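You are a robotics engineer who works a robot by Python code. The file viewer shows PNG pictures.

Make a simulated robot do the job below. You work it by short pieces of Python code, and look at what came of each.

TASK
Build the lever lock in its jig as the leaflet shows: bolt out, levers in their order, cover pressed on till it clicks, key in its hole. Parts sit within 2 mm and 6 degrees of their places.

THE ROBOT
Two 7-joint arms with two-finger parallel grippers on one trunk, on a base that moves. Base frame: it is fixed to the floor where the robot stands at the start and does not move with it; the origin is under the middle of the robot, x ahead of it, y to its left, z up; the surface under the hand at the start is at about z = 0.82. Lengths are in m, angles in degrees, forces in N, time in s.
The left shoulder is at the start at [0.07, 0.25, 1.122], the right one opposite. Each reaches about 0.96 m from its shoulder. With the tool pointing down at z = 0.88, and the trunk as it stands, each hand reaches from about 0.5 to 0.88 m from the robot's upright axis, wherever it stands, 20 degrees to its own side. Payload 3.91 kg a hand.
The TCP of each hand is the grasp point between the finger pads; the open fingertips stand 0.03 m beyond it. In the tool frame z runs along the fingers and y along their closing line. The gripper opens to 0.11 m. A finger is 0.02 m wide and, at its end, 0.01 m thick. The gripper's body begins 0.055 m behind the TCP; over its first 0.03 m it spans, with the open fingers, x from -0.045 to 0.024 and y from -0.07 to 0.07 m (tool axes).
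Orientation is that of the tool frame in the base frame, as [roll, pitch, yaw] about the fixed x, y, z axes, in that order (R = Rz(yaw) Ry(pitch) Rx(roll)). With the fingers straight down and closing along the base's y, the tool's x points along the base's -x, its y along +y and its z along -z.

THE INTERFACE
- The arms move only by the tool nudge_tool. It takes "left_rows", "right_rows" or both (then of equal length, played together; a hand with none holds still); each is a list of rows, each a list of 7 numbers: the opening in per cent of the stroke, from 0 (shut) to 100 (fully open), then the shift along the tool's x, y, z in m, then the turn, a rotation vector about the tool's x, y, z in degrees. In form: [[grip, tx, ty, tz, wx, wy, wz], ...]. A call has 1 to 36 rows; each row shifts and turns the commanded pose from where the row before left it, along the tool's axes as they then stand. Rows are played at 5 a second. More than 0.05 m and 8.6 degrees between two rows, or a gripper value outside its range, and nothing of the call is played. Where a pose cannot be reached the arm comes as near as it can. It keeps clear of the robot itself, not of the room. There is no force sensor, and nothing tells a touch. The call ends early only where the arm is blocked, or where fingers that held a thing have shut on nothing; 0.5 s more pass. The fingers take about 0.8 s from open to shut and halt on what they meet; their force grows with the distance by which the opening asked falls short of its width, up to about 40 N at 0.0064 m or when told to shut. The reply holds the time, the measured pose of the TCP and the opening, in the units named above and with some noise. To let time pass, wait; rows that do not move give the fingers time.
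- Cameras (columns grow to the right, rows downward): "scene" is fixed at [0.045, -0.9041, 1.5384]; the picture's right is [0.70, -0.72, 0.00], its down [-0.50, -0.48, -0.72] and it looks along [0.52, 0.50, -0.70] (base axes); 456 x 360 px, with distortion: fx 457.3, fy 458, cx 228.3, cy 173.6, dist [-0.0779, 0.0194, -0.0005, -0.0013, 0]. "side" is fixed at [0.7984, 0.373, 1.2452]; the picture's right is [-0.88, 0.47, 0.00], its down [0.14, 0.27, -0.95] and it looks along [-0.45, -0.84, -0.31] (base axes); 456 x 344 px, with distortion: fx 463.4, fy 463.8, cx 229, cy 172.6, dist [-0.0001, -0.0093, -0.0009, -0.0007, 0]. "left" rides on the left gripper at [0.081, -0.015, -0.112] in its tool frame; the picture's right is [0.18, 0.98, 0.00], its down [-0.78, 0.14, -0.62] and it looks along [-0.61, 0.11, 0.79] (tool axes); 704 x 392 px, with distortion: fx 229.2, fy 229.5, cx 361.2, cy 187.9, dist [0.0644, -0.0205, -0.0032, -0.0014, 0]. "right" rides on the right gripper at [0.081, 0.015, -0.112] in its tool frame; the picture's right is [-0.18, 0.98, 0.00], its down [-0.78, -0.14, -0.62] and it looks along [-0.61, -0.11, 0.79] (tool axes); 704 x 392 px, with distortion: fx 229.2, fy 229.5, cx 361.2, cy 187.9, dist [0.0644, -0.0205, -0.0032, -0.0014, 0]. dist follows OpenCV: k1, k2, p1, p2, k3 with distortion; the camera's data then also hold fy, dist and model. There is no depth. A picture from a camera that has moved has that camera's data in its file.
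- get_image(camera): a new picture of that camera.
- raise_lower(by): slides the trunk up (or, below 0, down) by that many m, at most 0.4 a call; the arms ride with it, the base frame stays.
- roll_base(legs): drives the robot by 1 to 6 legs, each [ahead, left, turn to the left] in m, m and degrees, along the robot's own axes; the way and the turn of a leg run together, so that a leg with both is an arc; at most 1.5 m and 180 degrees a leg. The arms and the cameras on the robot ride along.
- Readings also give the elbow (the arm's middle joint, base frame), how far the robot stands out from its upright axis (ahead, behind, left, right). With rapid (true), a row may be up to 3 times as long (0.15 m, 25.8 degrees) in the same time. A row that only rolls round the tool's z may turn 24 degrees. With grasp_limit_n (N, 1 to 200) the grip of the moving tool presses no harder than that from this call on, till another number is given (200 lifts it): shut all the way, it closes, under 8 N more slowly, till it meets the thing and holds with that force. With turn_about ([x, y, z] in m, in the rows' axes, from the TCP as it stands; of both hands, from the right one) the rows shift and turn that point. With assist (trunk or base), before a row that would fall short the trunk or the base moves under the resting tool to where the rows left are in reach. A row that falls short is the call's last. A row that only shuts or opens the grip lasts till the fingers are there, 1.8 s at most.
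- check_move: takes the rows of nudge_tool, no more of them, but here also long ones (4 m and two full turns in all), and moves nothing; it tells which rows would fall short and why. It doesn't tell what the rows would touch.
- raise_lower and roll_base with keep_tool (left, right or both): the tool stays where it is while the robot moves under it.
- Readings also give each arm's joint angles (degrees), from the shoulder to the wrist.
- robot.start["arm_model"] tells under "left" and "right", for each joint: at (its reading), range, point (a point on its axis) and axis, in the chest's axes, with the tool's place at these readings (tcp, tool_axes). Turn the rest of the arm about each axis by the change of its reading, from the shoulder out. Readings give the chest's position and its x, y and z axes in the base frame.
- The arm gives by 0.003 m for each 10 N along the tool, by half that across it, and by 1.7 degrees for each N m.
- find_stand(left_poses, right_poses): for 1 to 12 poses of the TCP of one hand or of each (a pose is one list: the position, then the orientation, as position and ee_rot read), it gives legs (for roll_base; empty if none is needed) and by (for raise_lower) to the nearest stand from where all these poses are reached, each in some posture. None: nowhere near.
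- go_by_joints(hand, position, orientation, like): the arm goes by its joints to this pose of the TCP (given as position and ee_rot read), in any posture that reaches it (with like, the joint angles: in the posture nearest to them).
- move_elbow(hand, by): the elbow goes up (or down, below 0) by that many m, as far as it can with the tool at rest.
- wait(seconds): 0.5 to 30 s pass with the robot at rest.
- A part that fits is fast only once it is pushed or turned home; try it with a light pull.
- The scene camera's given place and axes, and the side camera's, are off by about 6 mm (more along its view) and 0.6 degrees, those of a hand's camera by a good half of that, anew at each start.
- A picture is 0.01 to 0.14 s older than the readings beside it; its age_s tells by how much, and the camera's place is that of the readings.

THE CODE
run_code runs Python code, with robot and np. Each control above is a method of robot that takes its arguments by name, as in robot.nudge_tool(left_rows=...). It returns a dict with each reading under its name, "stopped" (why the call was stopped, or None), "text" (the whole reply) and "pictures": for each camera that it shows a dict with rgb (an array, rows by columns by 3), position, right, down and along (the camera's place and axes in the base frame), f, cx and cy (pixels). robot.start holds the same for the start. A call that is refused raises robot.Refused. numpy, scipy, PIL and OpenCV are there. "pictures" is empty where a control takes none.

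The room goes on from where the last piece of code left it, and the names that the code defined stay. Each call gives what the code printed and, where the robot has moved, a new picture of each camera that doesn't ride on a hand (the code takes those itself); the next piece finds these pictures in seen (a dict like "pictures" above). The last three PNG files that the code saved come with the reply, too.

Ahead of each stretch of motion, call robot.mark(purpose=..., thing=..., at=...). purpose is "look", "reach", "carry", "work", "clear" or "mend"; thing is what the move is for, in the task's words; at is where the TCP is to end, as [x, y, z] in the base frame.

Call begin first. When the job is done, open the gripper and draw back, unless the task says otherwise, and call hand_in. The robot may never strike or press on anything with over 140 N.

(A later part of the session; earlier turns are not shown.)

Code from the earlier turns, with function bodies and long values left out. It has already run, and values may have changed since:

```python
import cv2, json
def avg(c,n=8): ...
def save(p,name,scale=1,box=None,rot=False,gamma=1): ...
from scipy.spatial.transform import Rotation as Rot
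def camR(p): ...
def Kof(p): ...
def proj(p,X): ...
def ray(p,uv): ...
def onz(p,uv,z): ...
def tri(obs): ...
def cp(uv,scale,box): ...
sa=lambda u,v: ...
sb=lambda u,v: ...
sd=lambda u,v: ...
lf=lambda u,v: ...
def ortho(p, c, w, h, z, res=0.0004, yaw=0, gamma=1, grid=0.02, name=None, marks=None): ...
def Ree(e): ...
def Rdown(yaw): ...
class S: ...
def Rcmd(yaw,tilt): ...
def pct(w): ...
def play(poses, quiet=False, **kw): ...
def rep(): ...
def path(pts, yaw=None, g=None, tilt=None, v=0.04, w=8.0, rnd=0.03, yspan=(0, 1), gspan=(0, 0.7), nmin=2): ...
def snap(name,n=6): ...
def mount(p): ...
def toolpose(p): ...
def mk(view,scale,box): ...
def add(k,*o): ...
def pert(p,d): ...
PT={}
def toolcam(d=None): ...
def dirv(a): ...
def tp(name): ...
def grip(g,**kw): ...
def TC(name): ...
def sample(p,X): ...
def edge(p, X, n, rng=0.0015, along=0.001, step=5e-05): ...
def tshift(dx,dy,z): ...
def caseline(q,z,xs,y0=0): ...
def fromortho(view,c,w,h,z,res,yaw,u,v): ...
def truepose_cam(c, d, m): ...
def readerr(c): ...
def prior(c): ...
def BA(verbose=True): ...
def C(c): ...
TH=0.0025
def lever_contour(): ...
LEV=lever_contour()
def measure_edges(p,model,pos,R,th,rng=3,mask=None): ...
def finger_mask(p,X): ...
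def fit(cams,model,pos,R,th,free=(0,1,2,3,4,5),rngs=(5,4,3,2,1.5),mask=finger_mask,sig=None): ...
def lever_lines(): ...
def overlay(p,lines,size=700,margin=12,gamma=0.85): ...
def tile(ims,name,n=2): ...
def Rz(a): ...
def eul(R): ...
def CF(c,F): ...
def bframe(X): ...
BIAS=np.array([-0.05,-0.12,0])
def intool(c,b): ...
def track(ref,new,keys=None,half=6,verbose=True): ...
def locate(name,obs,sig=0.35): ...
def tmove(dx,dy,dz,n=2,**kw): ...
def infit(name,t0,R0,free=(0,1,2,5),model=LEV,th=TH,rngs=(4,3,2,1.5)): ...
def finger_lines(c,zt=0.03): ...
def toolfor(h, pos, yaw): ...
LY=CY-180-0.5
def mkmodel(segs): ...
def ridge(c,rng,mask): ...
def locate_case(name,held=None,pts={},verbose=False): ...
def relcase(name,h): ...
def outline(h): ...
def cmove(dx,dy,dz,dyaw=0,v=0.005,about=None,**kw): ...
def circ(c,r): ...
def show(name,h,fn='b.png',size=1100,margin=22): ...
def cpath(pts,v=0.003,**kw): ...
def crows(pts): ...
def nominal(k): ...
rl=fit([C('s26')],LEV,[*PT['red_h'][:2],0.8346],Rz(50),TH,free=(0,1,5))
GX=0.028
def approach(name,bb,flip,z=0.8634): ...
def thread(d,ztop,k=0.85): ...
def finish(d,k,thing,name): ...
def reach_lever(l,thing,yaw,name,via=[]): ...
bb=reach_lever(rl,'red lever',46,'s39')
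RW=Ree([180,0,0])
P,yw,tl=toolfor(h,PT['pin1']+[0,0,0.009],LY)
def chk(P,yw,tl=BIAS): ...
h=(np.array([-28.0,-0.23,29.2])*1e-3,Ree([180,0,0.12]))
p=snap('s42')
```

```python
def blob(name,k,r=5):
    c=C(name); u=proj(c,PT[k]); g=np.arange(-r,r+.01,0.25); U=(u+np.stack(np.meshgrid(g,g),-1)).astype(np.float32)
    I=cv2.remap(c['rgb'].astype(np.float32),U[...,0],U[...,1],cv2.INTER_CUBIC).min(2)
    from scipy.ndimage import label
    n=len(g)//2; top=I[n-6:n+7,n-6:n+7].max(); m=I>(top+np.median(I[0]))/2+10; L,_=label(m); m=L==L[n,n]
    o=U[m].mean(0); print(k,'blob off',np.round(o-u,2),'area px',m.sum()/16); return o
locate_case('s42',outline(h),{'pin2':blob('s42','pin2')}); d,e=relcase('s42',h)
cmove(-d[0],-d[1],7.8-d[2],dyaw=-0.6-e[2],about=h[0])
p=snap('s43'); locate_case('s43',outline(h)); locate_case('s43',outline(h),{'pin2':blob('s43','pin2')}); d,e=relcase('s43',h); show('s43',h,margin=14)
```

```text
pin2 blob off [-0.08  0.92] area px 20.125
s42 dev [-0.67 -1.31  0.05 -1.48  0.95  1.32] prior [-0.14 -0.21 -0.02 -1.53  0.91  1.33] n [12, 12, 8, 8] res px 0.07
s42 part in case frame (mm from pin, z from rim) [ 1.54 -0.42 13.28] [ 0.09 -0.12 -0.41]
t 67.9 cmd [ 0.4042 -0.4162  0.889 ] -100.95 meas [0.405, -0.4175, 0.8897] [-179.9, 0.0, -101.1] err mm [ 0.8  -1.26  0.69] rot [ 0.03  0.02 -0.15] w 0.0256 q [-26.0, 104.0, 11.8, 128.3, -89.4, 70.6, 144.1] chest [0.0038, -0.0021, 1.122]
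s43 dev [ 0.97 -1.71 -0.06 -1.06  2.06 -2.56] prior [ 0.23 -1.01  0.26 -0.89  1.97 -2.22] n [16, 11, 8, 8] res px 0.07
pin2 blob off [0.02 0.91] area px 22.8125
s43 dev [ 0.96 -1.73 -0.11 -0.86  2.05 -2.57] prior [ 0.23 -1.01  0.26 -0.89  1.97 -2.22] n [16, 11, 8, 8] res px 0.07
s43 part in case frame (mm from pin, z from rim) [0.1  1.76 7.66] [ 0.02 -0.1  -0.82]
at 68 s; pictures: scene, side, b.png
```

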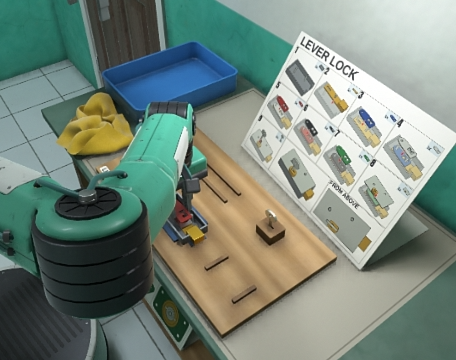

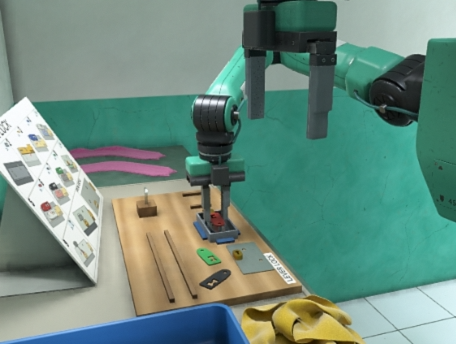

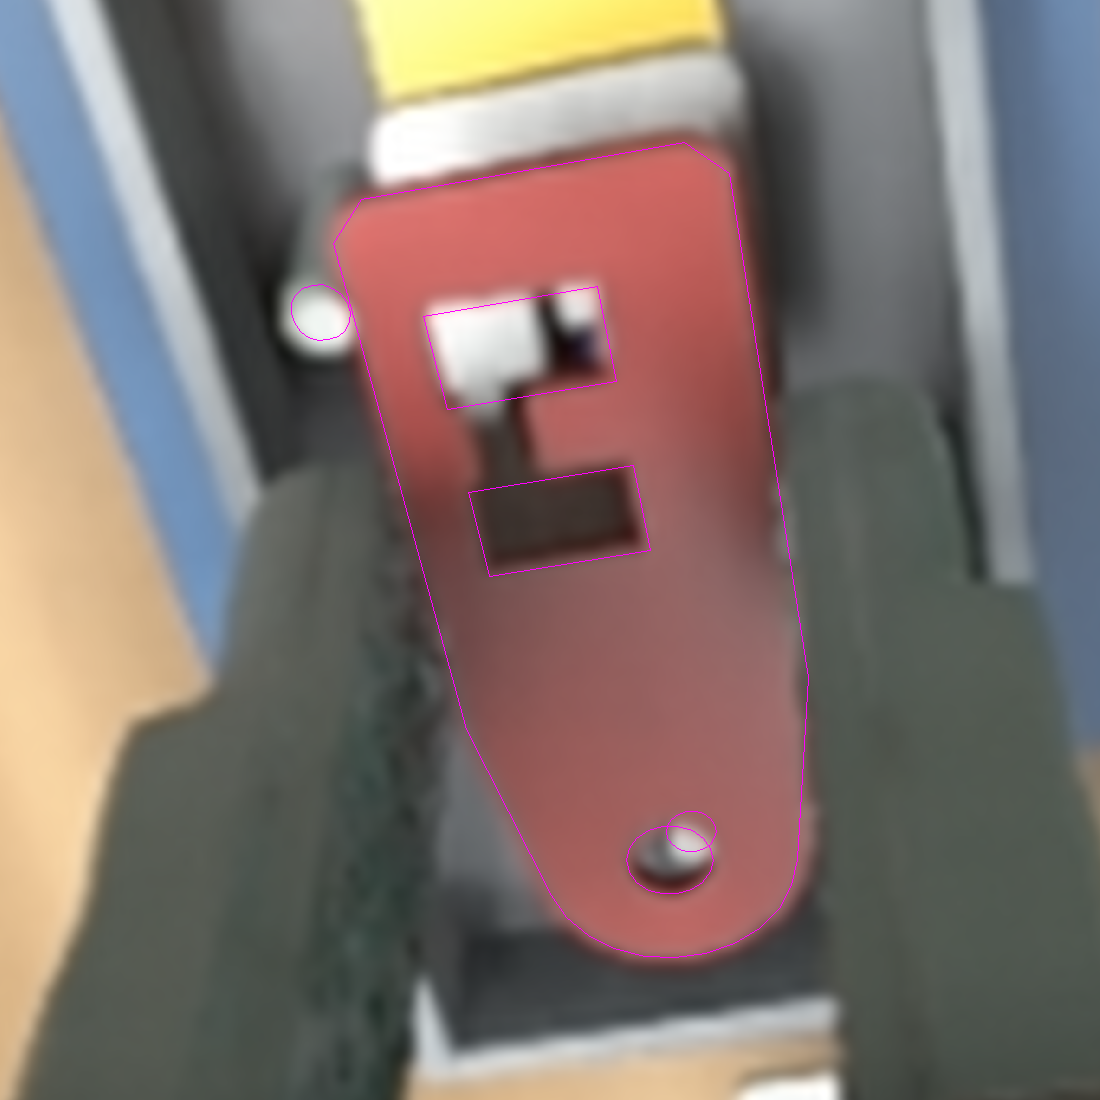

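```python
def look(name,h):
    p=snap(name); locate_case(name,outline(h)); return relcase(name,h)
d,e=look('s44',h)
cmove(-d[0]-0.3,-d[1],-0.4)
d,e=look('s45',h); show('s45',h,'a.png',margin=14)
d[0]+=0.3
if np.hypot(d[0],d[1])<0.75:
    thread(d,-2,k=0.7)
    d,e=look('s46',h); hh=infit('s46',h[0],RW,free=(0,1,5),rngs=(2,1.5)); show('s46',h,margin=14)
```

```text
s44 dev [ 0.96 -1.72 -0.04 -1.07  2.05 -2.52] prior [ 0.23 -1.01  0.26 -0.89  1.97 -2.22] n [16, 11, 8, 8] res px 0.07
s44 part in case frame (mm from pin, z from rim) [0.1  1.75 7.71] [ 0.02 -0.11 -0.82]
t 68.5 cmd [ 0.4025 -0.4155  0.8886] -100.95 meas [0.4036, -0.4153, 0.8888] [-179.9, 0.0, -101.1] err mm [1.06 0.23 0.19] rot [ 0.03  0.02 -0.15] w 0.0256 q [-26.0, 103.9, 11.7, 128.6, -89.6, 70.5, 144.3] chest [0.0037, -0.0021, 1.122]
s45 dev [ 1.44 -1.17 -0.1  -0.2   1.03 -2.38] prior [ 0.44  0.03  0.04 -0.1   0.99 -2.28] n [14, 12, 8, 8] res px 0.07
s45 part in case frame (mm from pin, z from rim) [-0.96  0.39  7.29] [ 0.07 -0.05 -0.81]
at 69 s; pictures: scene, side, a.png
```

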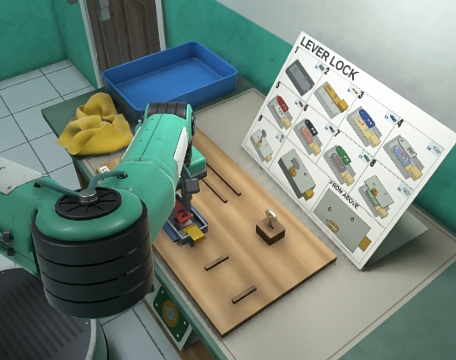

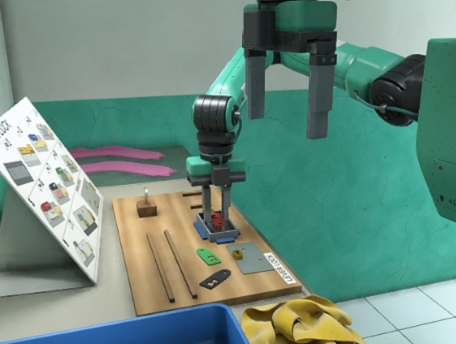

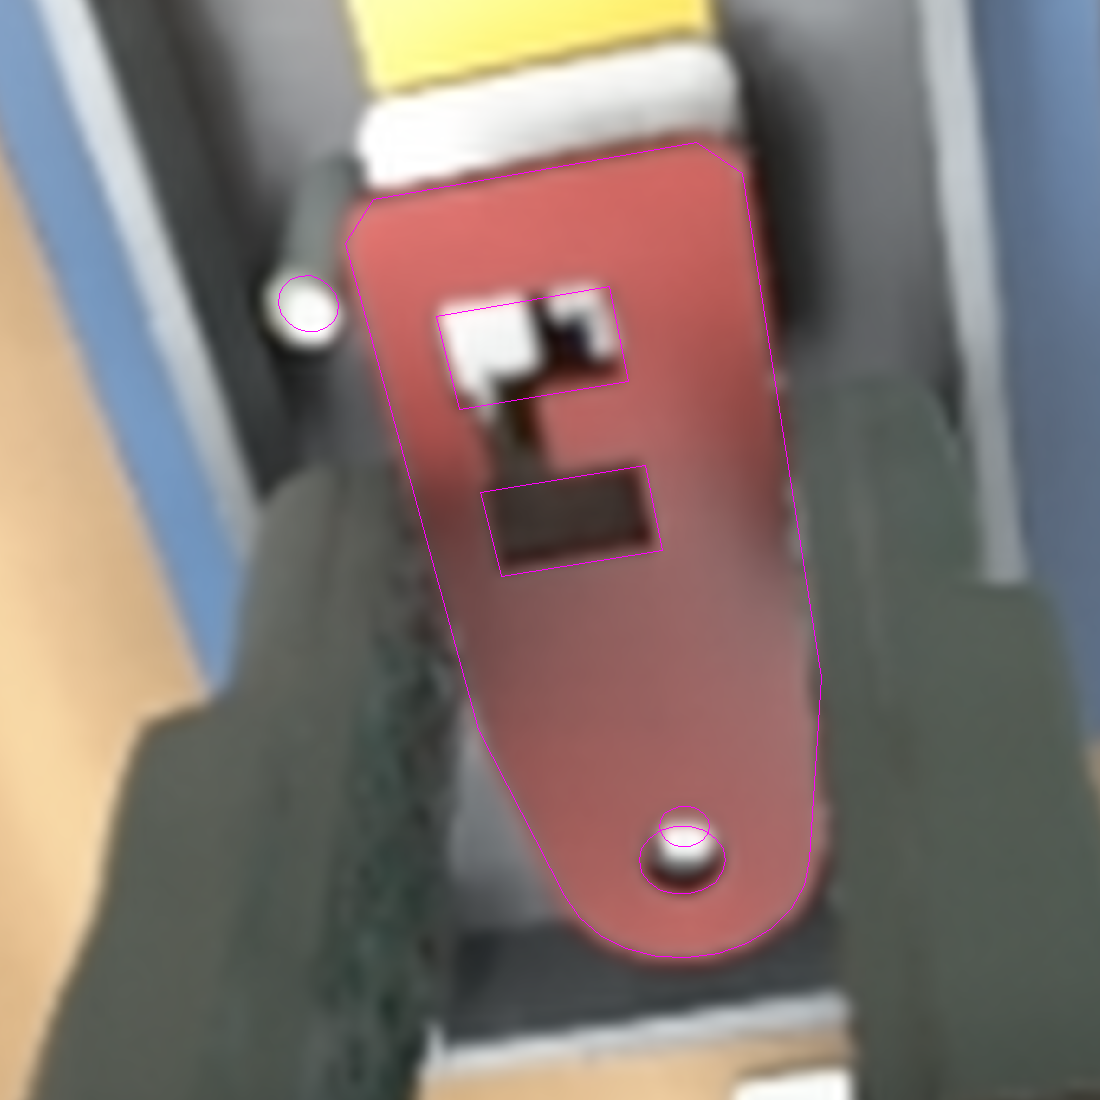

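```python
thread(d,-2,k=0.7)
d,e=look('s46',h); hh=infit('s46',h[0],RW,free=(0,1,5),rngs=(2,1.5)); show('s46',h,margin=14)
```

```text
t 70.0 cmd [ 0.4022 -0.4159  0.8793] -100.95 meas [0.4027, -0.4161, 0.8797] [-179.9, 0.0, -101.1] err mm [ 0.51 -0.16  0.38] rot [ 0.03  0.02 -0.15] w 0.0256 q [-27.3, 104.0, 11.4, 128.6, -90.7, 69.2, 144.7] chest [0.0037, -0.0022, 1.122]
s46 dev [ 0.69 -1.55 -0.24  0.05  0.66 -3.6 ] prior [ 0.   -0.34 -0.3   0.02  0.61 -2.81] n [12, 12, 0, 8] res px 0.04
s46 part in case frame (mm from pin, z from rim) [ 0.01 -0.51 -2.14] [ 0.09 -0.03 -0.88]
s46 in tool [-28.1384  -0.4052  29.2   ] [180.    0.    0.4] (0.39, 41)
at 70 s; pictures: scene, side, b.png
```

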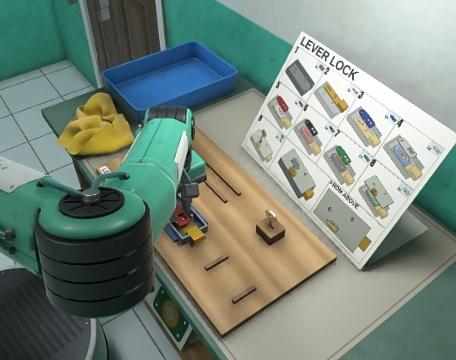

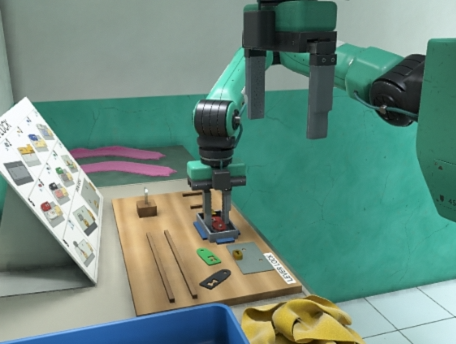

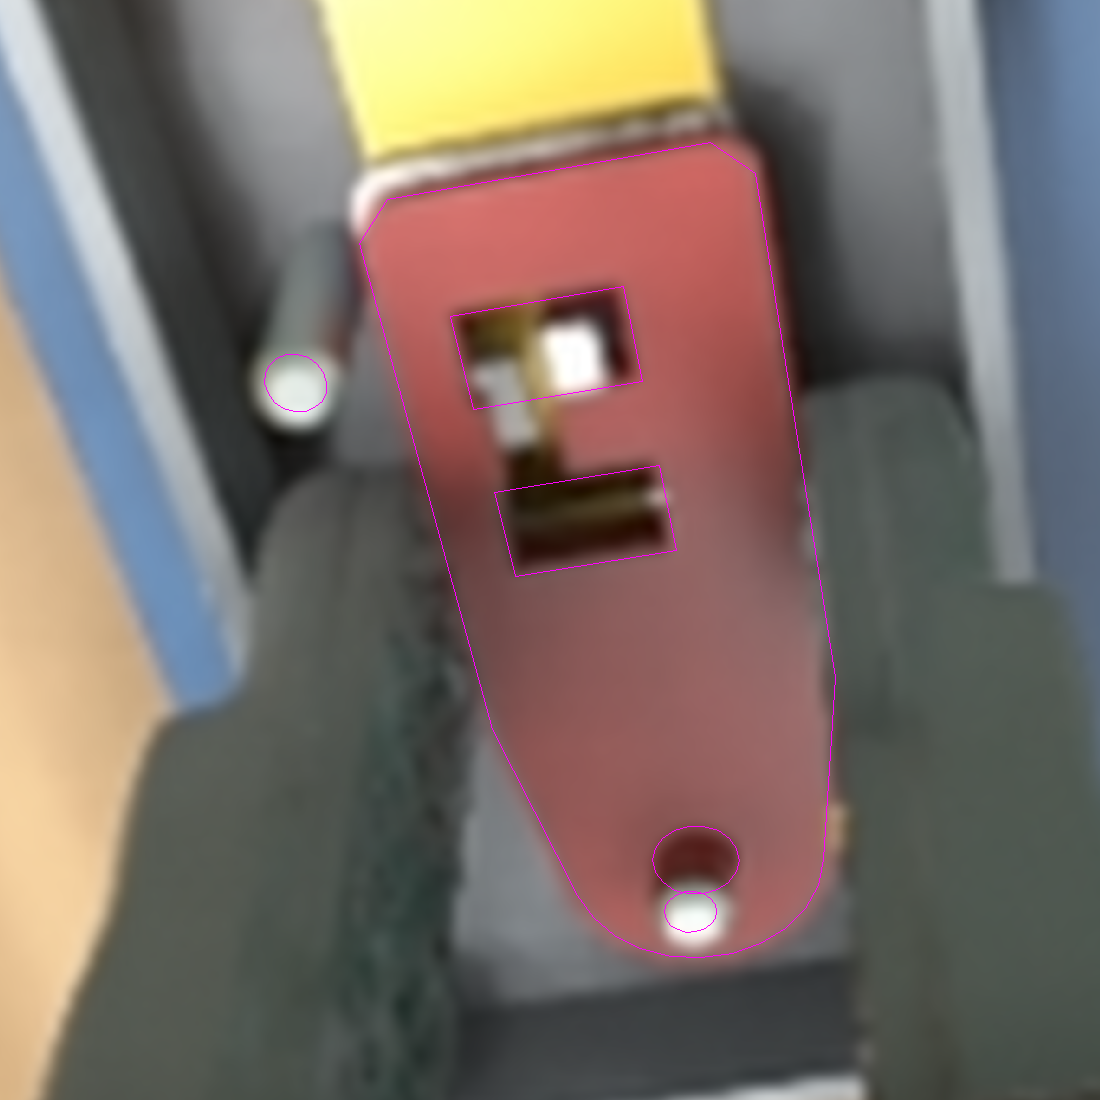

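```python
d[1]*=1.8
finish(d,3,'red lever','s47')
```

```text
t 70.7 cmd [ 0.4026 -0.416   0.8753] -100.95 meas [0.4028, -0.4172, 0.8759] [-179.9, 0.0, -101.1] err mm [ 0.16 -1.18  0.64] rot [ 0.03  0.02 -0.15] w 0.0256 q [-28.4, 104.4, 11.7, 128.4, -90.9, 68.4, 144.8] chest [0.0037, -0.0022, 1.122]
w 0.0297
t 72.4 cmd [ 0.4026 -0.416   0.908 ] -100.95 meas [0.4036, -0.4151, 0.9088] [180.0, 0.1, -101.1] err mm [0.96 0.92 0.8 ] rot [ 0.15  0.1  -0.14] w 0.0298 q [-21.9, 103.2, 11.3, 129.0, -87.5, 73.6, 143.6] chest [0.0036, -0.0021, 1.122]
s47 dev [ 0.7  -0.59 -0.26  1.12  1.86 -3.44] prior [ 0.34  0.86 -0.2   1.25  1.75 -1.34] n [14, 14, 10, 8] res px 0.08
[-0.9715 -0.3982 -6.5   ] [ 0.    0.   -0.72] (0.19, 57)
at 72 s; pictures: scene, side, b.png
```

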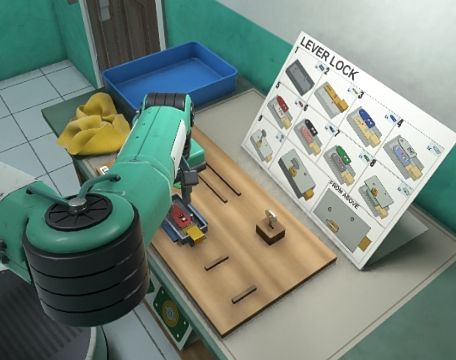

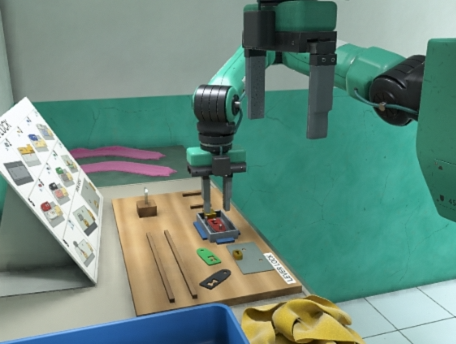

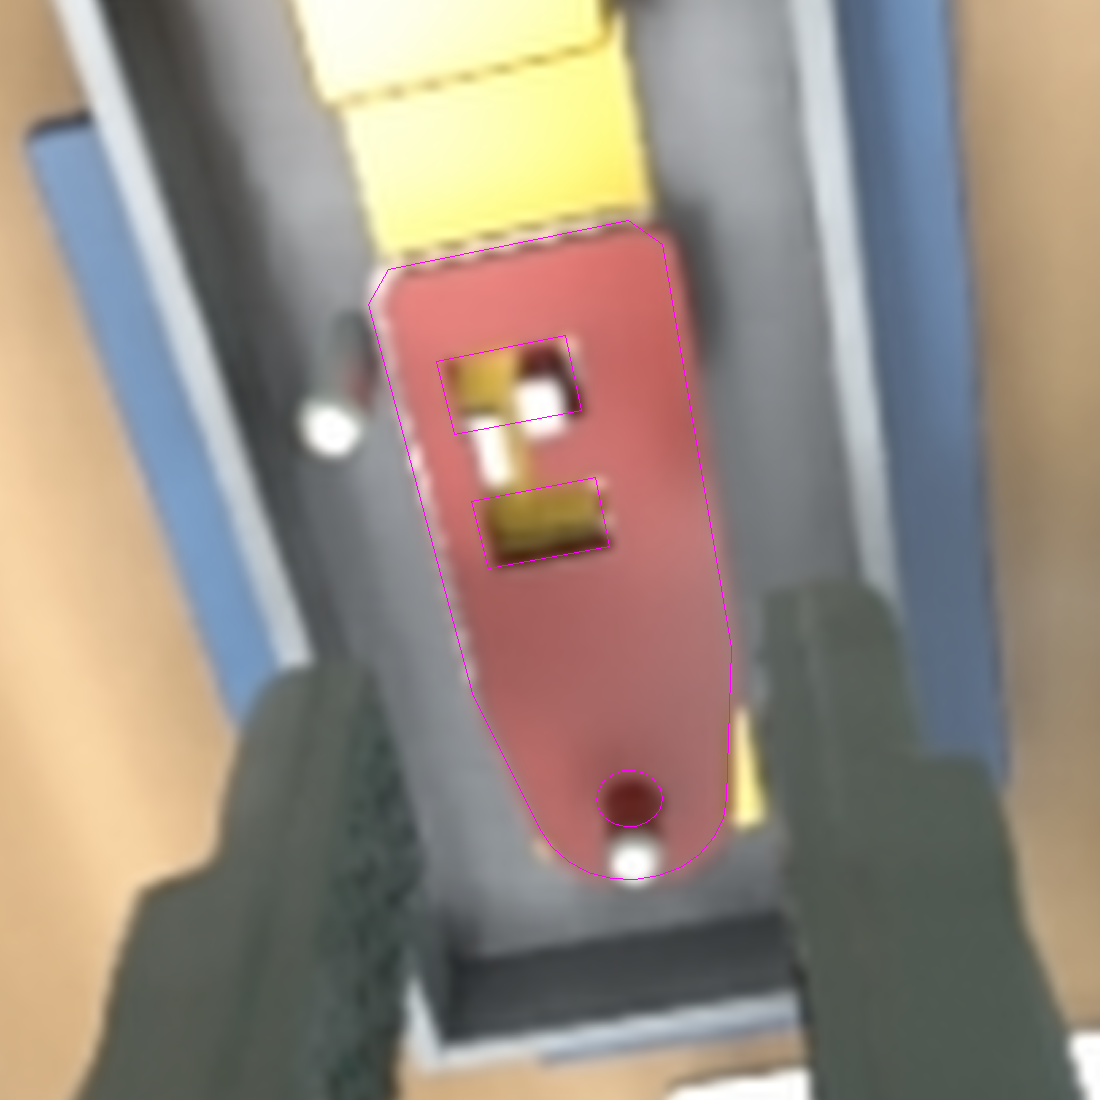

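```python
kl=(np.array([0.4696,-0.2541,0.8348]),Rz(25.6))
bb=reach_lever(kl,'black lever',25.6,'s48')
```

```text
t 77.2 cmd [ 0.4949 -0.242   0.88  ] 25.6 meas [0.4963, -0.2432, 0.8814] [-179.9, 0.1, 25.6] err mm [ 1.45 -1.2   1.4 ] rot [ 0.1   0.25 -0.  ] w 0.0355 q [-57.5, 137.3, 40.5, 119.2, -79.9, 56.9, 37.6] chest [0.0041, -0.0006, 1.1215]
s48 tool [ 0.4969 -0.2435  0.88  ] err [ 2.01 -1.52  0.02] rot [ 0.06  0.14 -0.01] abs tilt [0.01 0.02]
[ 0.4682 -0.2529  0.8346] [ 0.    0.   25.43] (0.1, 58) [-29.1909  -2.8923  45.8972] [179.98   0.03   0.16]
[ 0.4683 -0.2529  0.8348] [ 0.    0.   25.42] (0.1, 58) [-29.1069  -2.8757  45.6967] [179.98   0.03   0.18]
at 77 s; pictures: scene, side, a.png, b.png
```

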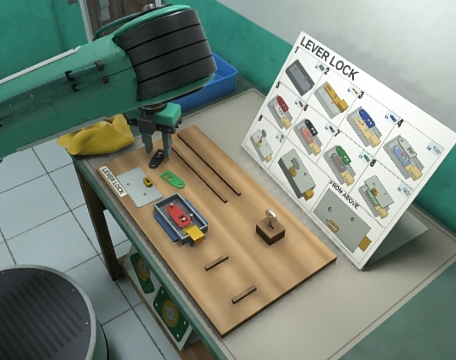

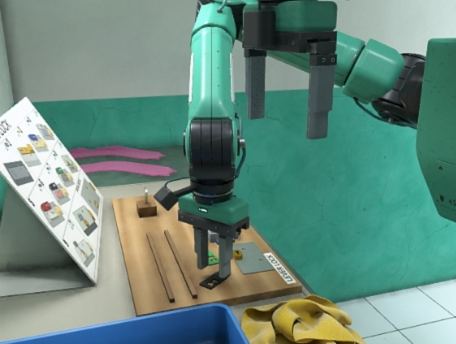

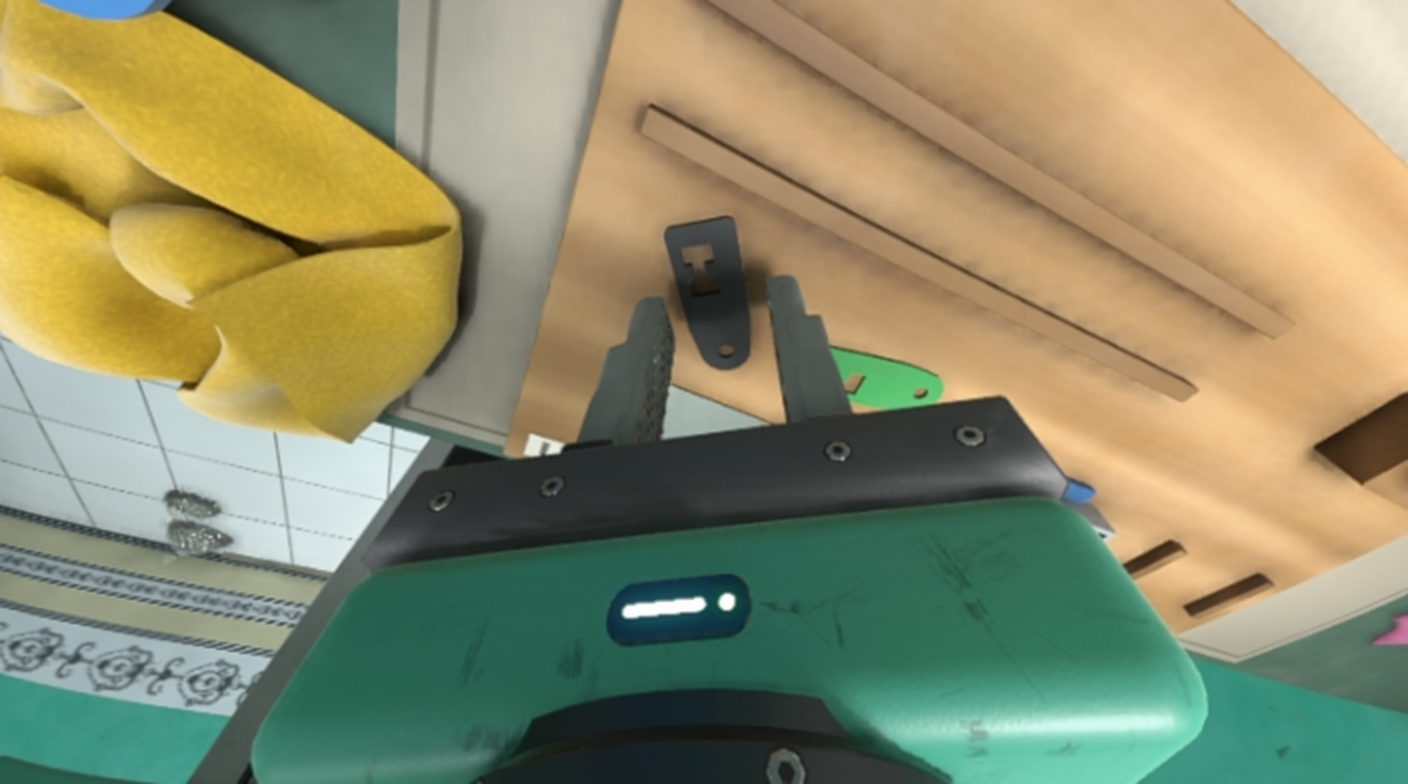

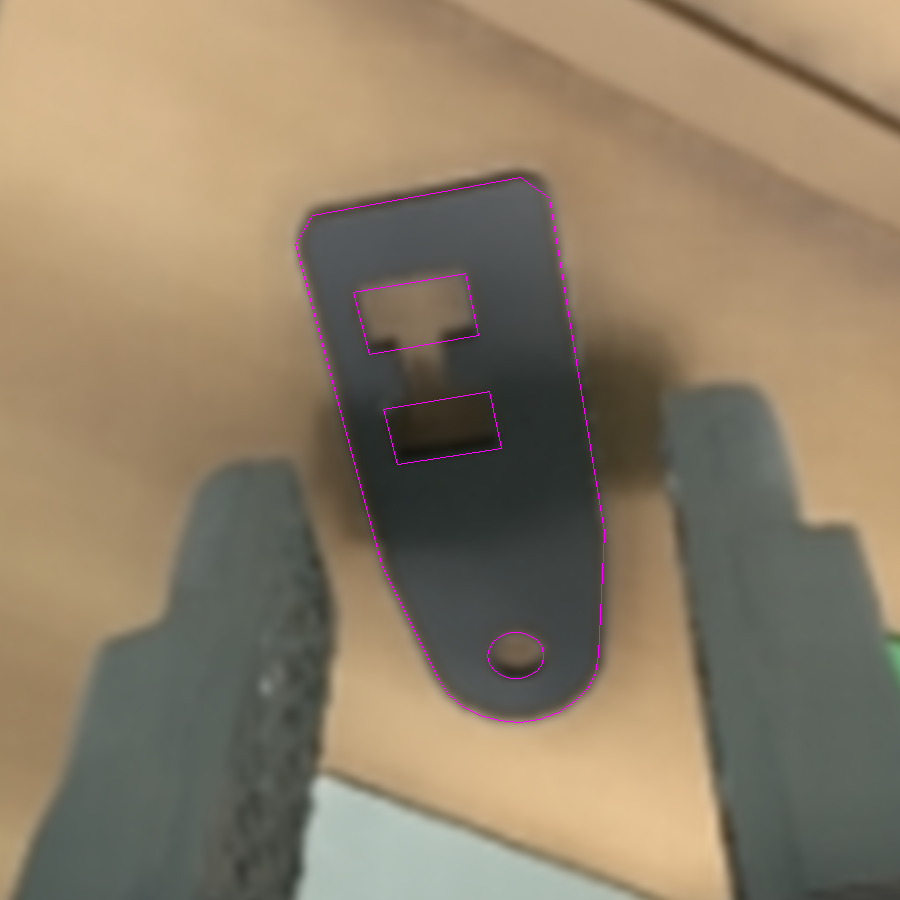

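```python
approach('s48',bb,False,z=0.8636)
p=snap('s49'); tp('s49'); h=infit('s49',np.array([-28,0,29.3])*1e-3,RW)
if h[0][2]<0.030 and abs(h[0][1])<0.003:
    grip(0,grasp_limit_n=10)
    p=snap('s50'); tp('s50'); hh=infit('s50',np.array([h[0][0]*1e3,0,29.3])*1e-3,RW); h=infit('s50',np.array([h[0][0]*1e3,0,29.3])*1e-3,RW,free=(0,1,5))
    overlay(TC('s50'),[h[0]+l@h[1].T for l in lever_lines()],900,15).save('b.png')
    P,yw,tl=toolfor(h,PT['pin1']+[0,0,0.008],LY); print(P,yw); chk(P,yw)
```

```text
t 78.1 cmd [ 0.4926 -0.24    0.8631] 25.42 meas [0.4933, -0.238, 0.866] [179.8, -0.1, 25.2] err mm [0.68 1.96 2.88] rot [-0.09 -0.06 -0.22] w 0.0356 q [-59.1, 138.6, 39.6, 119.4, -82.2, 54.9, 40.2] chest [0.0039, -0.001, 1.1216]
s49 tool [ 0.4934 -0.24    0.8655] err [ 0.75 -0.01  2.36] rot [-0.12 -0.16 -0.28] abs tilt [-0.17 -0.28]
s49 in tool [-27.7034   2.0303  29.2424] [180.    0.   -0.5] (0.14, 49)
t 79.0 cmd [ 0.4926 -0.24    0.8631] 25.42 meas [0.495, -0.24, 0.8645] [-180.0, -0.1, 25.2] err mm [ 2.38 -0.04  1.38] rot [ 0.09  0.03 -0.22] w 0.0259 q [-59.1, 138.3, 39.7, 119.2, -81.9, 54.9, 39.6] chest [0.0043, -0.0008, 1.1214]
s50 tool [ 0.4947 -0.2395  0.8636] err [2.09 0.44 0.52] rot [ 0.02 -0.01 -0.19] abs tilt [-0.03 -0.13]
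s50 in tool [-28.2725  -0.3861  29.2759] [180.     0.     0.31] (0.13, 37)
s50 in tool [-28.2774  -0.3867  29.3   ] [180.    0.    0.3] (0.12, 36)
[ 0.4035 -0.4179  0.8935] -100.59857162895779
every row is in reach
at 79 s; pictures: scene, side, b.png
```

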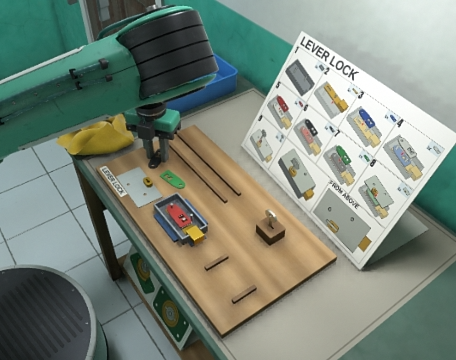

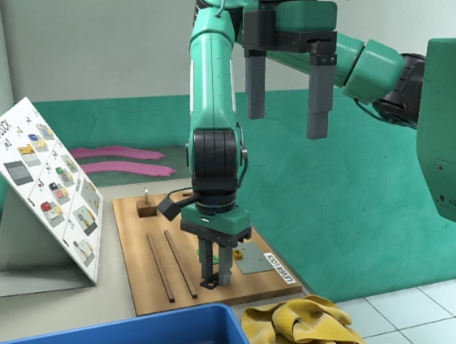

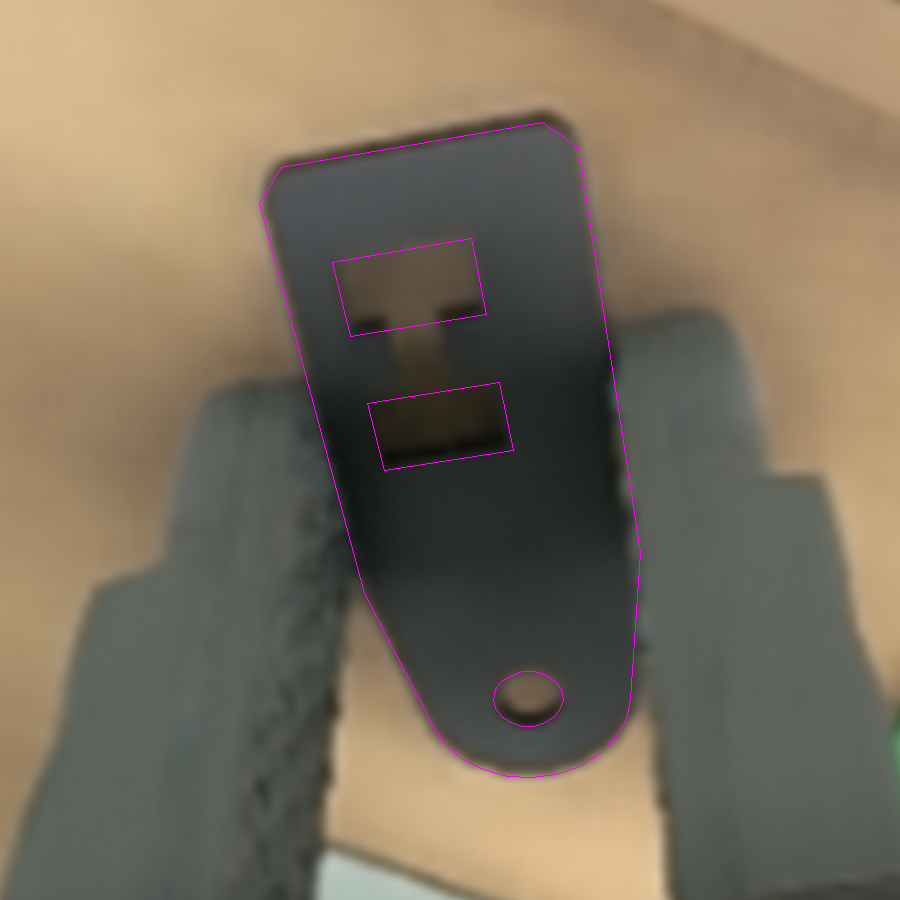

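```python
h=(np.array([-28.25,-0.33,29.25])*1e-3,Ree([180,0,0.22]))
P=np.array([0.4026,-0.4163,0.8908])
robot.mark(purpose='carry',thing='black lever',at=[P[0],P[1],0.878])
ps=path([(S.p[0],S.p[1],0.906),(P[0],P[1],0.906),P+[0,0,0.001]],yaw=-100.6,tilt=BIAS,yspan=(0.07,0.97),rnd=0.02,w=8.5)
play(ps+[(P,)+ps[-1][1:]])
d,e=look('s51',h); hh=infit('s51',h[0],RW,free=(0,1,5),rngs=(2,1.5)); show('s51',h,margin=14)
```

```text
t 83.9 cmd [ 0.4026 -0.4163  0.8908] -100.6 meas [0.4023, -0.4159, 0.892] [179.8, -0.3, -100.7] err mm [-0.3  0.4  1.2] rot [-0.21  0.37 -0.1 ] w 0.0259 q [-25.1, 104.1, 11.2, 128.7, -89.1, 70.9, 143.7] chest [0.0038, -0.0024, 1.1217]
s51 dev [ 0.16 -0.94 -0.13 -2.71  5.36 -1.21] prior [-0.31 -0.11  0.73 -2.76  5.24  0.15] n [12, 12, 8, 8] res px 0.07
s51 part in case frame (mm from pin, z from rim) [-0.37 -0.93  9.3 ] [-0.15 -0.24 -0.49]
s51 in tool [-28.3668  -0.3575  29.25  ] [180.    0.    0.4] (0.14, 38)
at 84 s; pictures: scene, side, b.png
```

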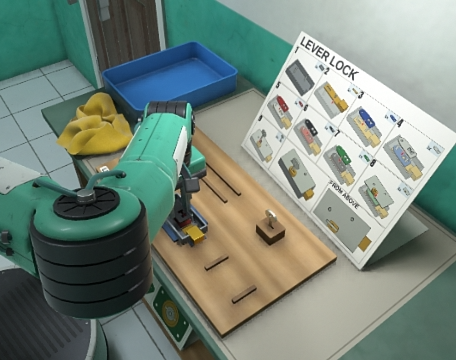

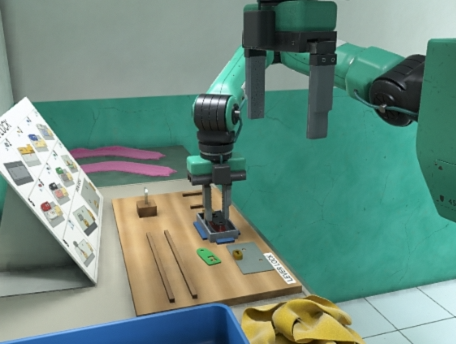

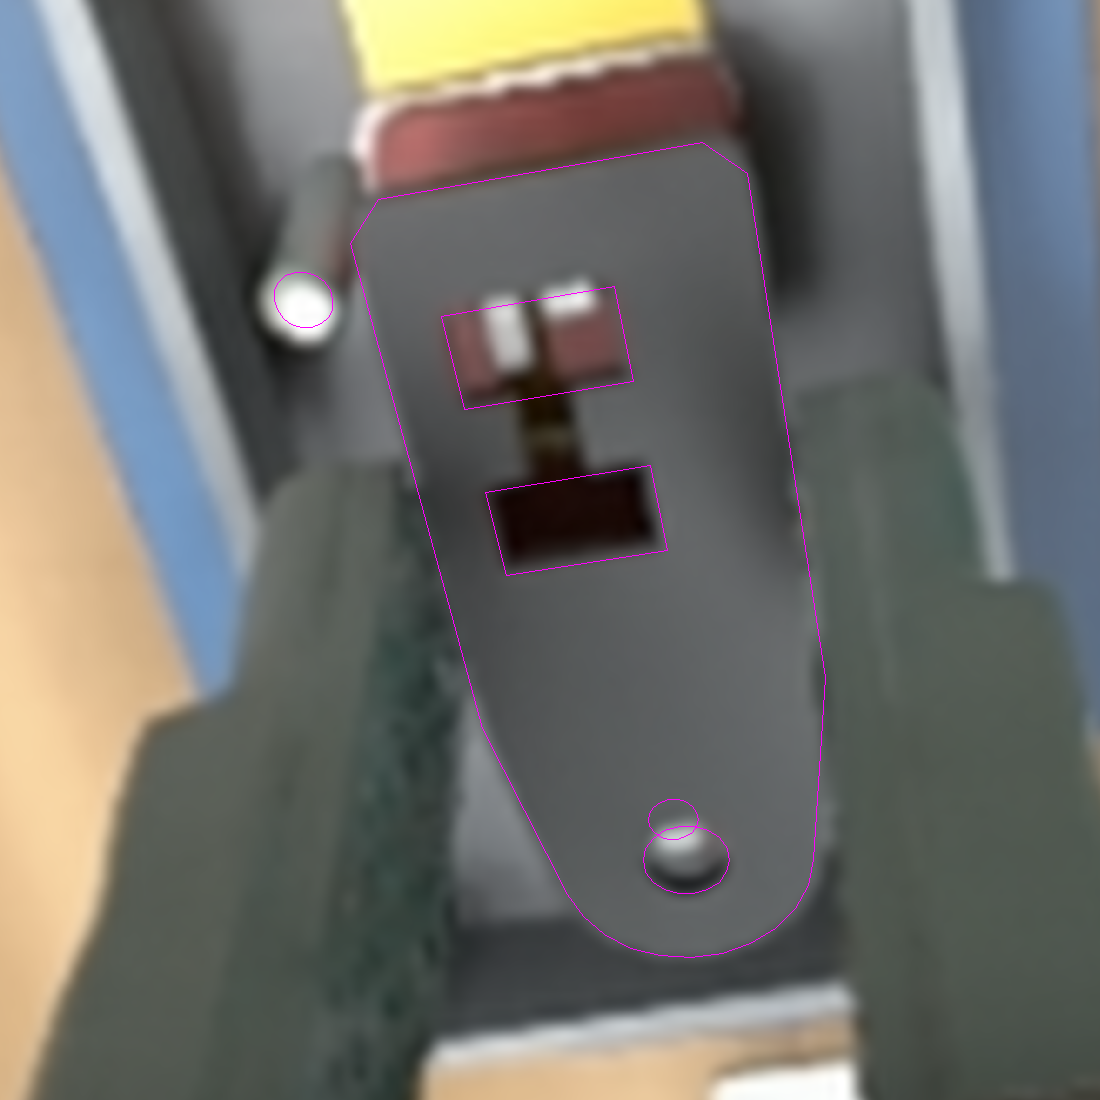

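```python
cmove(-d[0]*0.8,-d[1]*0.7,7.6-d[2])
d,e=look('s52',h); show('s52',h,'a.png',margin=14)
if np.hypot(d[0],d[1])<1.0:
    thread(d,-2,k=0.7)
    d,e=look('s53',h); hh=infit('s53',h[0],RW,free=(0,1,5),rngs=(2,1.5)); show('s53',h,margin=14)
```

```text
t 84.6 cmd [ 0.4032 -0.4167  0.8891] -100.6 meas [0.4041, -0.4168, 0.8891] [179.8, -0.3, -100.7] err mm [ 0.91 -0.09  0.  ] rot [-0.21  0.37 -0.1 ] w 0.0259 q [-25.5, 104.2, 11.2, 128.4, -89.1, 70.6, 143.5] chest [0.0038, -0.0025, 1.1218]
s52 dev [ 0.69 -1.54 -0.19 -2.26  5.51 -1.44] prior [-0.75 -0.17 -0.34 -2.12  5.47 -0.29] n [15, 11, 9, 8] res px 0.07
s52 part in case frame (mm from pin, z from rim) [0.41 0.35 7.55] [-0.16 -0.21 -0.5 ]
t 86.1 cmd [ 0.403  -0.4164  0.8795] -100.6 meas [0.4029, -0.4163, 0.8799] [179.8, -0.3, -100.7] err mm [-0.1   0.08  0.36] rot [-0.21  0.37 -0.1 ] w 0.0259 q [-27.6, 104.8, 11.4, 128.3, -90.1, 68.8, 144.0] chest [0.0039, -0.0024, 1.1217]
s53 dev [ 0.7  -1.   -0.57 -1.62  5.54 -1.77] prior [ 0.26  0.13 -0.14 -1.64  5.44 -0.45] n [14, 11, 0, 8] res px 0.07
s53 part in case frame (mm from pin, z from rim) [-0.42  0.02 -2.37] [-0.17 -0.18 -0.52]
s53 in tool [-27.448   -0.8793  29.25  ] [180.     0.     1.05] (0.15, 38)
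at 86 s; pictures: scene, side, a.png, b.png
```

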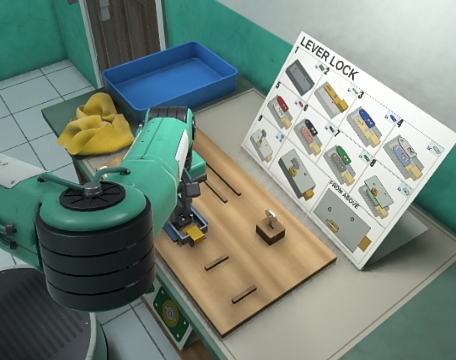

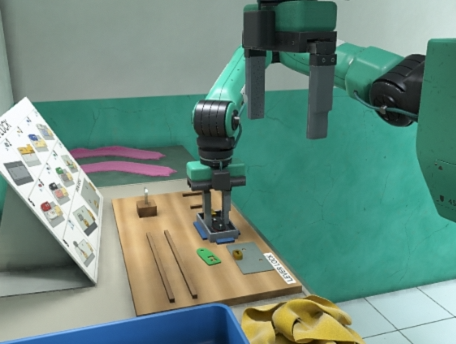

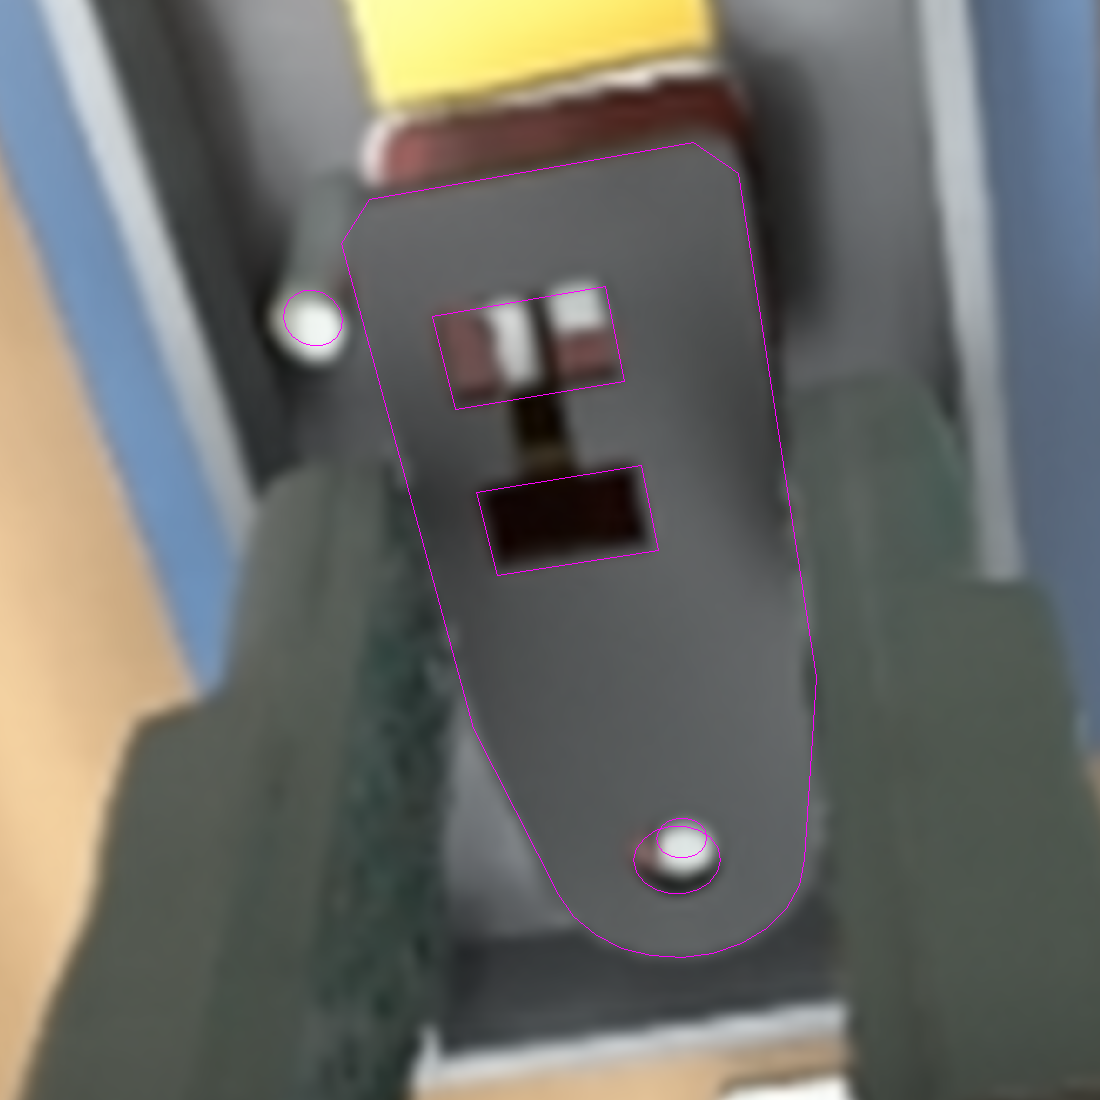

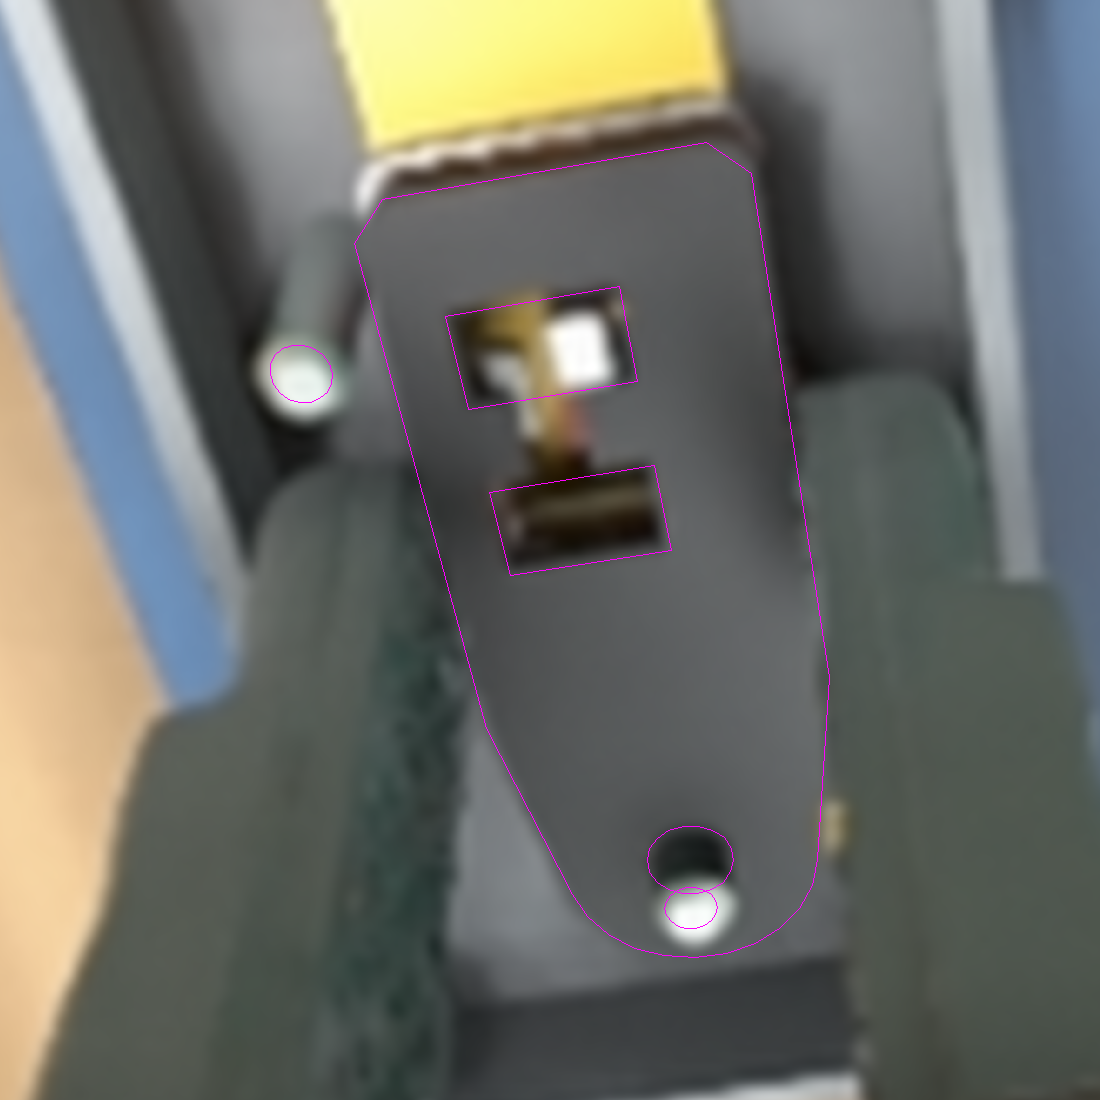

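```python
finish(d,4,'black lever','s54')
import shutil; shutil.copy('b.png','c.png')
gl=(np.array([0.4705,-0.3458,0.8348]),Rz(89.9))
bb=reach_lever(gl,'green lever',-90.1,'s55')
```

```text
t 87.0 cmd [ 0.403  -0.4165  0.8782] -100.6 meas [0.4044, -0.4162, 0.8785] [179.8, -0.2, -100.7] err mm [1.43 0.31 0.29] rot [-0.11  0.35 -0.1 ] w 0.0259 q [-27.8, 104.7, 11.3, 128.2, -90.3, 68.6, 143.9] chest [0.0037, -0.0023, 1.1218]
w 0.0299
t 88.5 cmd [ 0.403  -0.4165  0.908 ] -100.6 meas [0.4025, -0.4163, 0.9098] [-179.9, 0.1, -100.7] err mm [-0.47  0.21  1.8 ] rot [ 0.13  0.   -0.1 ] w 0.0299 q [-20.8, 103.1, 10.5, 129.0, -87.3, 73.8, 142.8] chest [0.0036, -0.0024, 1.1217]
s54 dev [ 0.06 -1.28  1.31  0.71  0.97 -1.44] prior [-0.67 -0.06  1.21  0.87  0.94 -0.25] n [14, 14, 10, 8] res px 0.07
[ 0.1727 -0.1681 -4.    ] [ 0.    0.   -2.56] (0.25, 45)
t 90.0 cmd [ 0.4705 -0.3178  0.88  ] -90.1 meas [0.4685, -0.3196, 0.881] [-180.0, 0.2, -90.3] err mm [-2.05 -1.8   1.  ] rot [ 0.25  0.12 -0.2 ] w 0.037 q [-48.3, 128.3, 28.6, 122.8, -81.4, 55.4, 145.2] chest [0.0038, -0.0037, 1.1234]
s55 tool [ 0.4691 -0.3206  0.8798] err [-1.47 -2.79 -0.17] rot [ 0.13  0.09 -0.13] abs tilt [ 0.08 -0.03]
[ 0.4706 -0.3434  0.8356] [ 0.    0.   90.68] (0.11, 61) [24.0317 -1.575  44.6248] [-179.98   -0.07  179.11]
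[ 0.4707 -0.343   0.8348] [ 0.    0.   90.69] (0.19, 61) [23.6542 -1.6775 45.4625] [-179.98   -0.07  179.1 ]
at 90 s; pictures: scene, side, c.png, a.png, b.png
```

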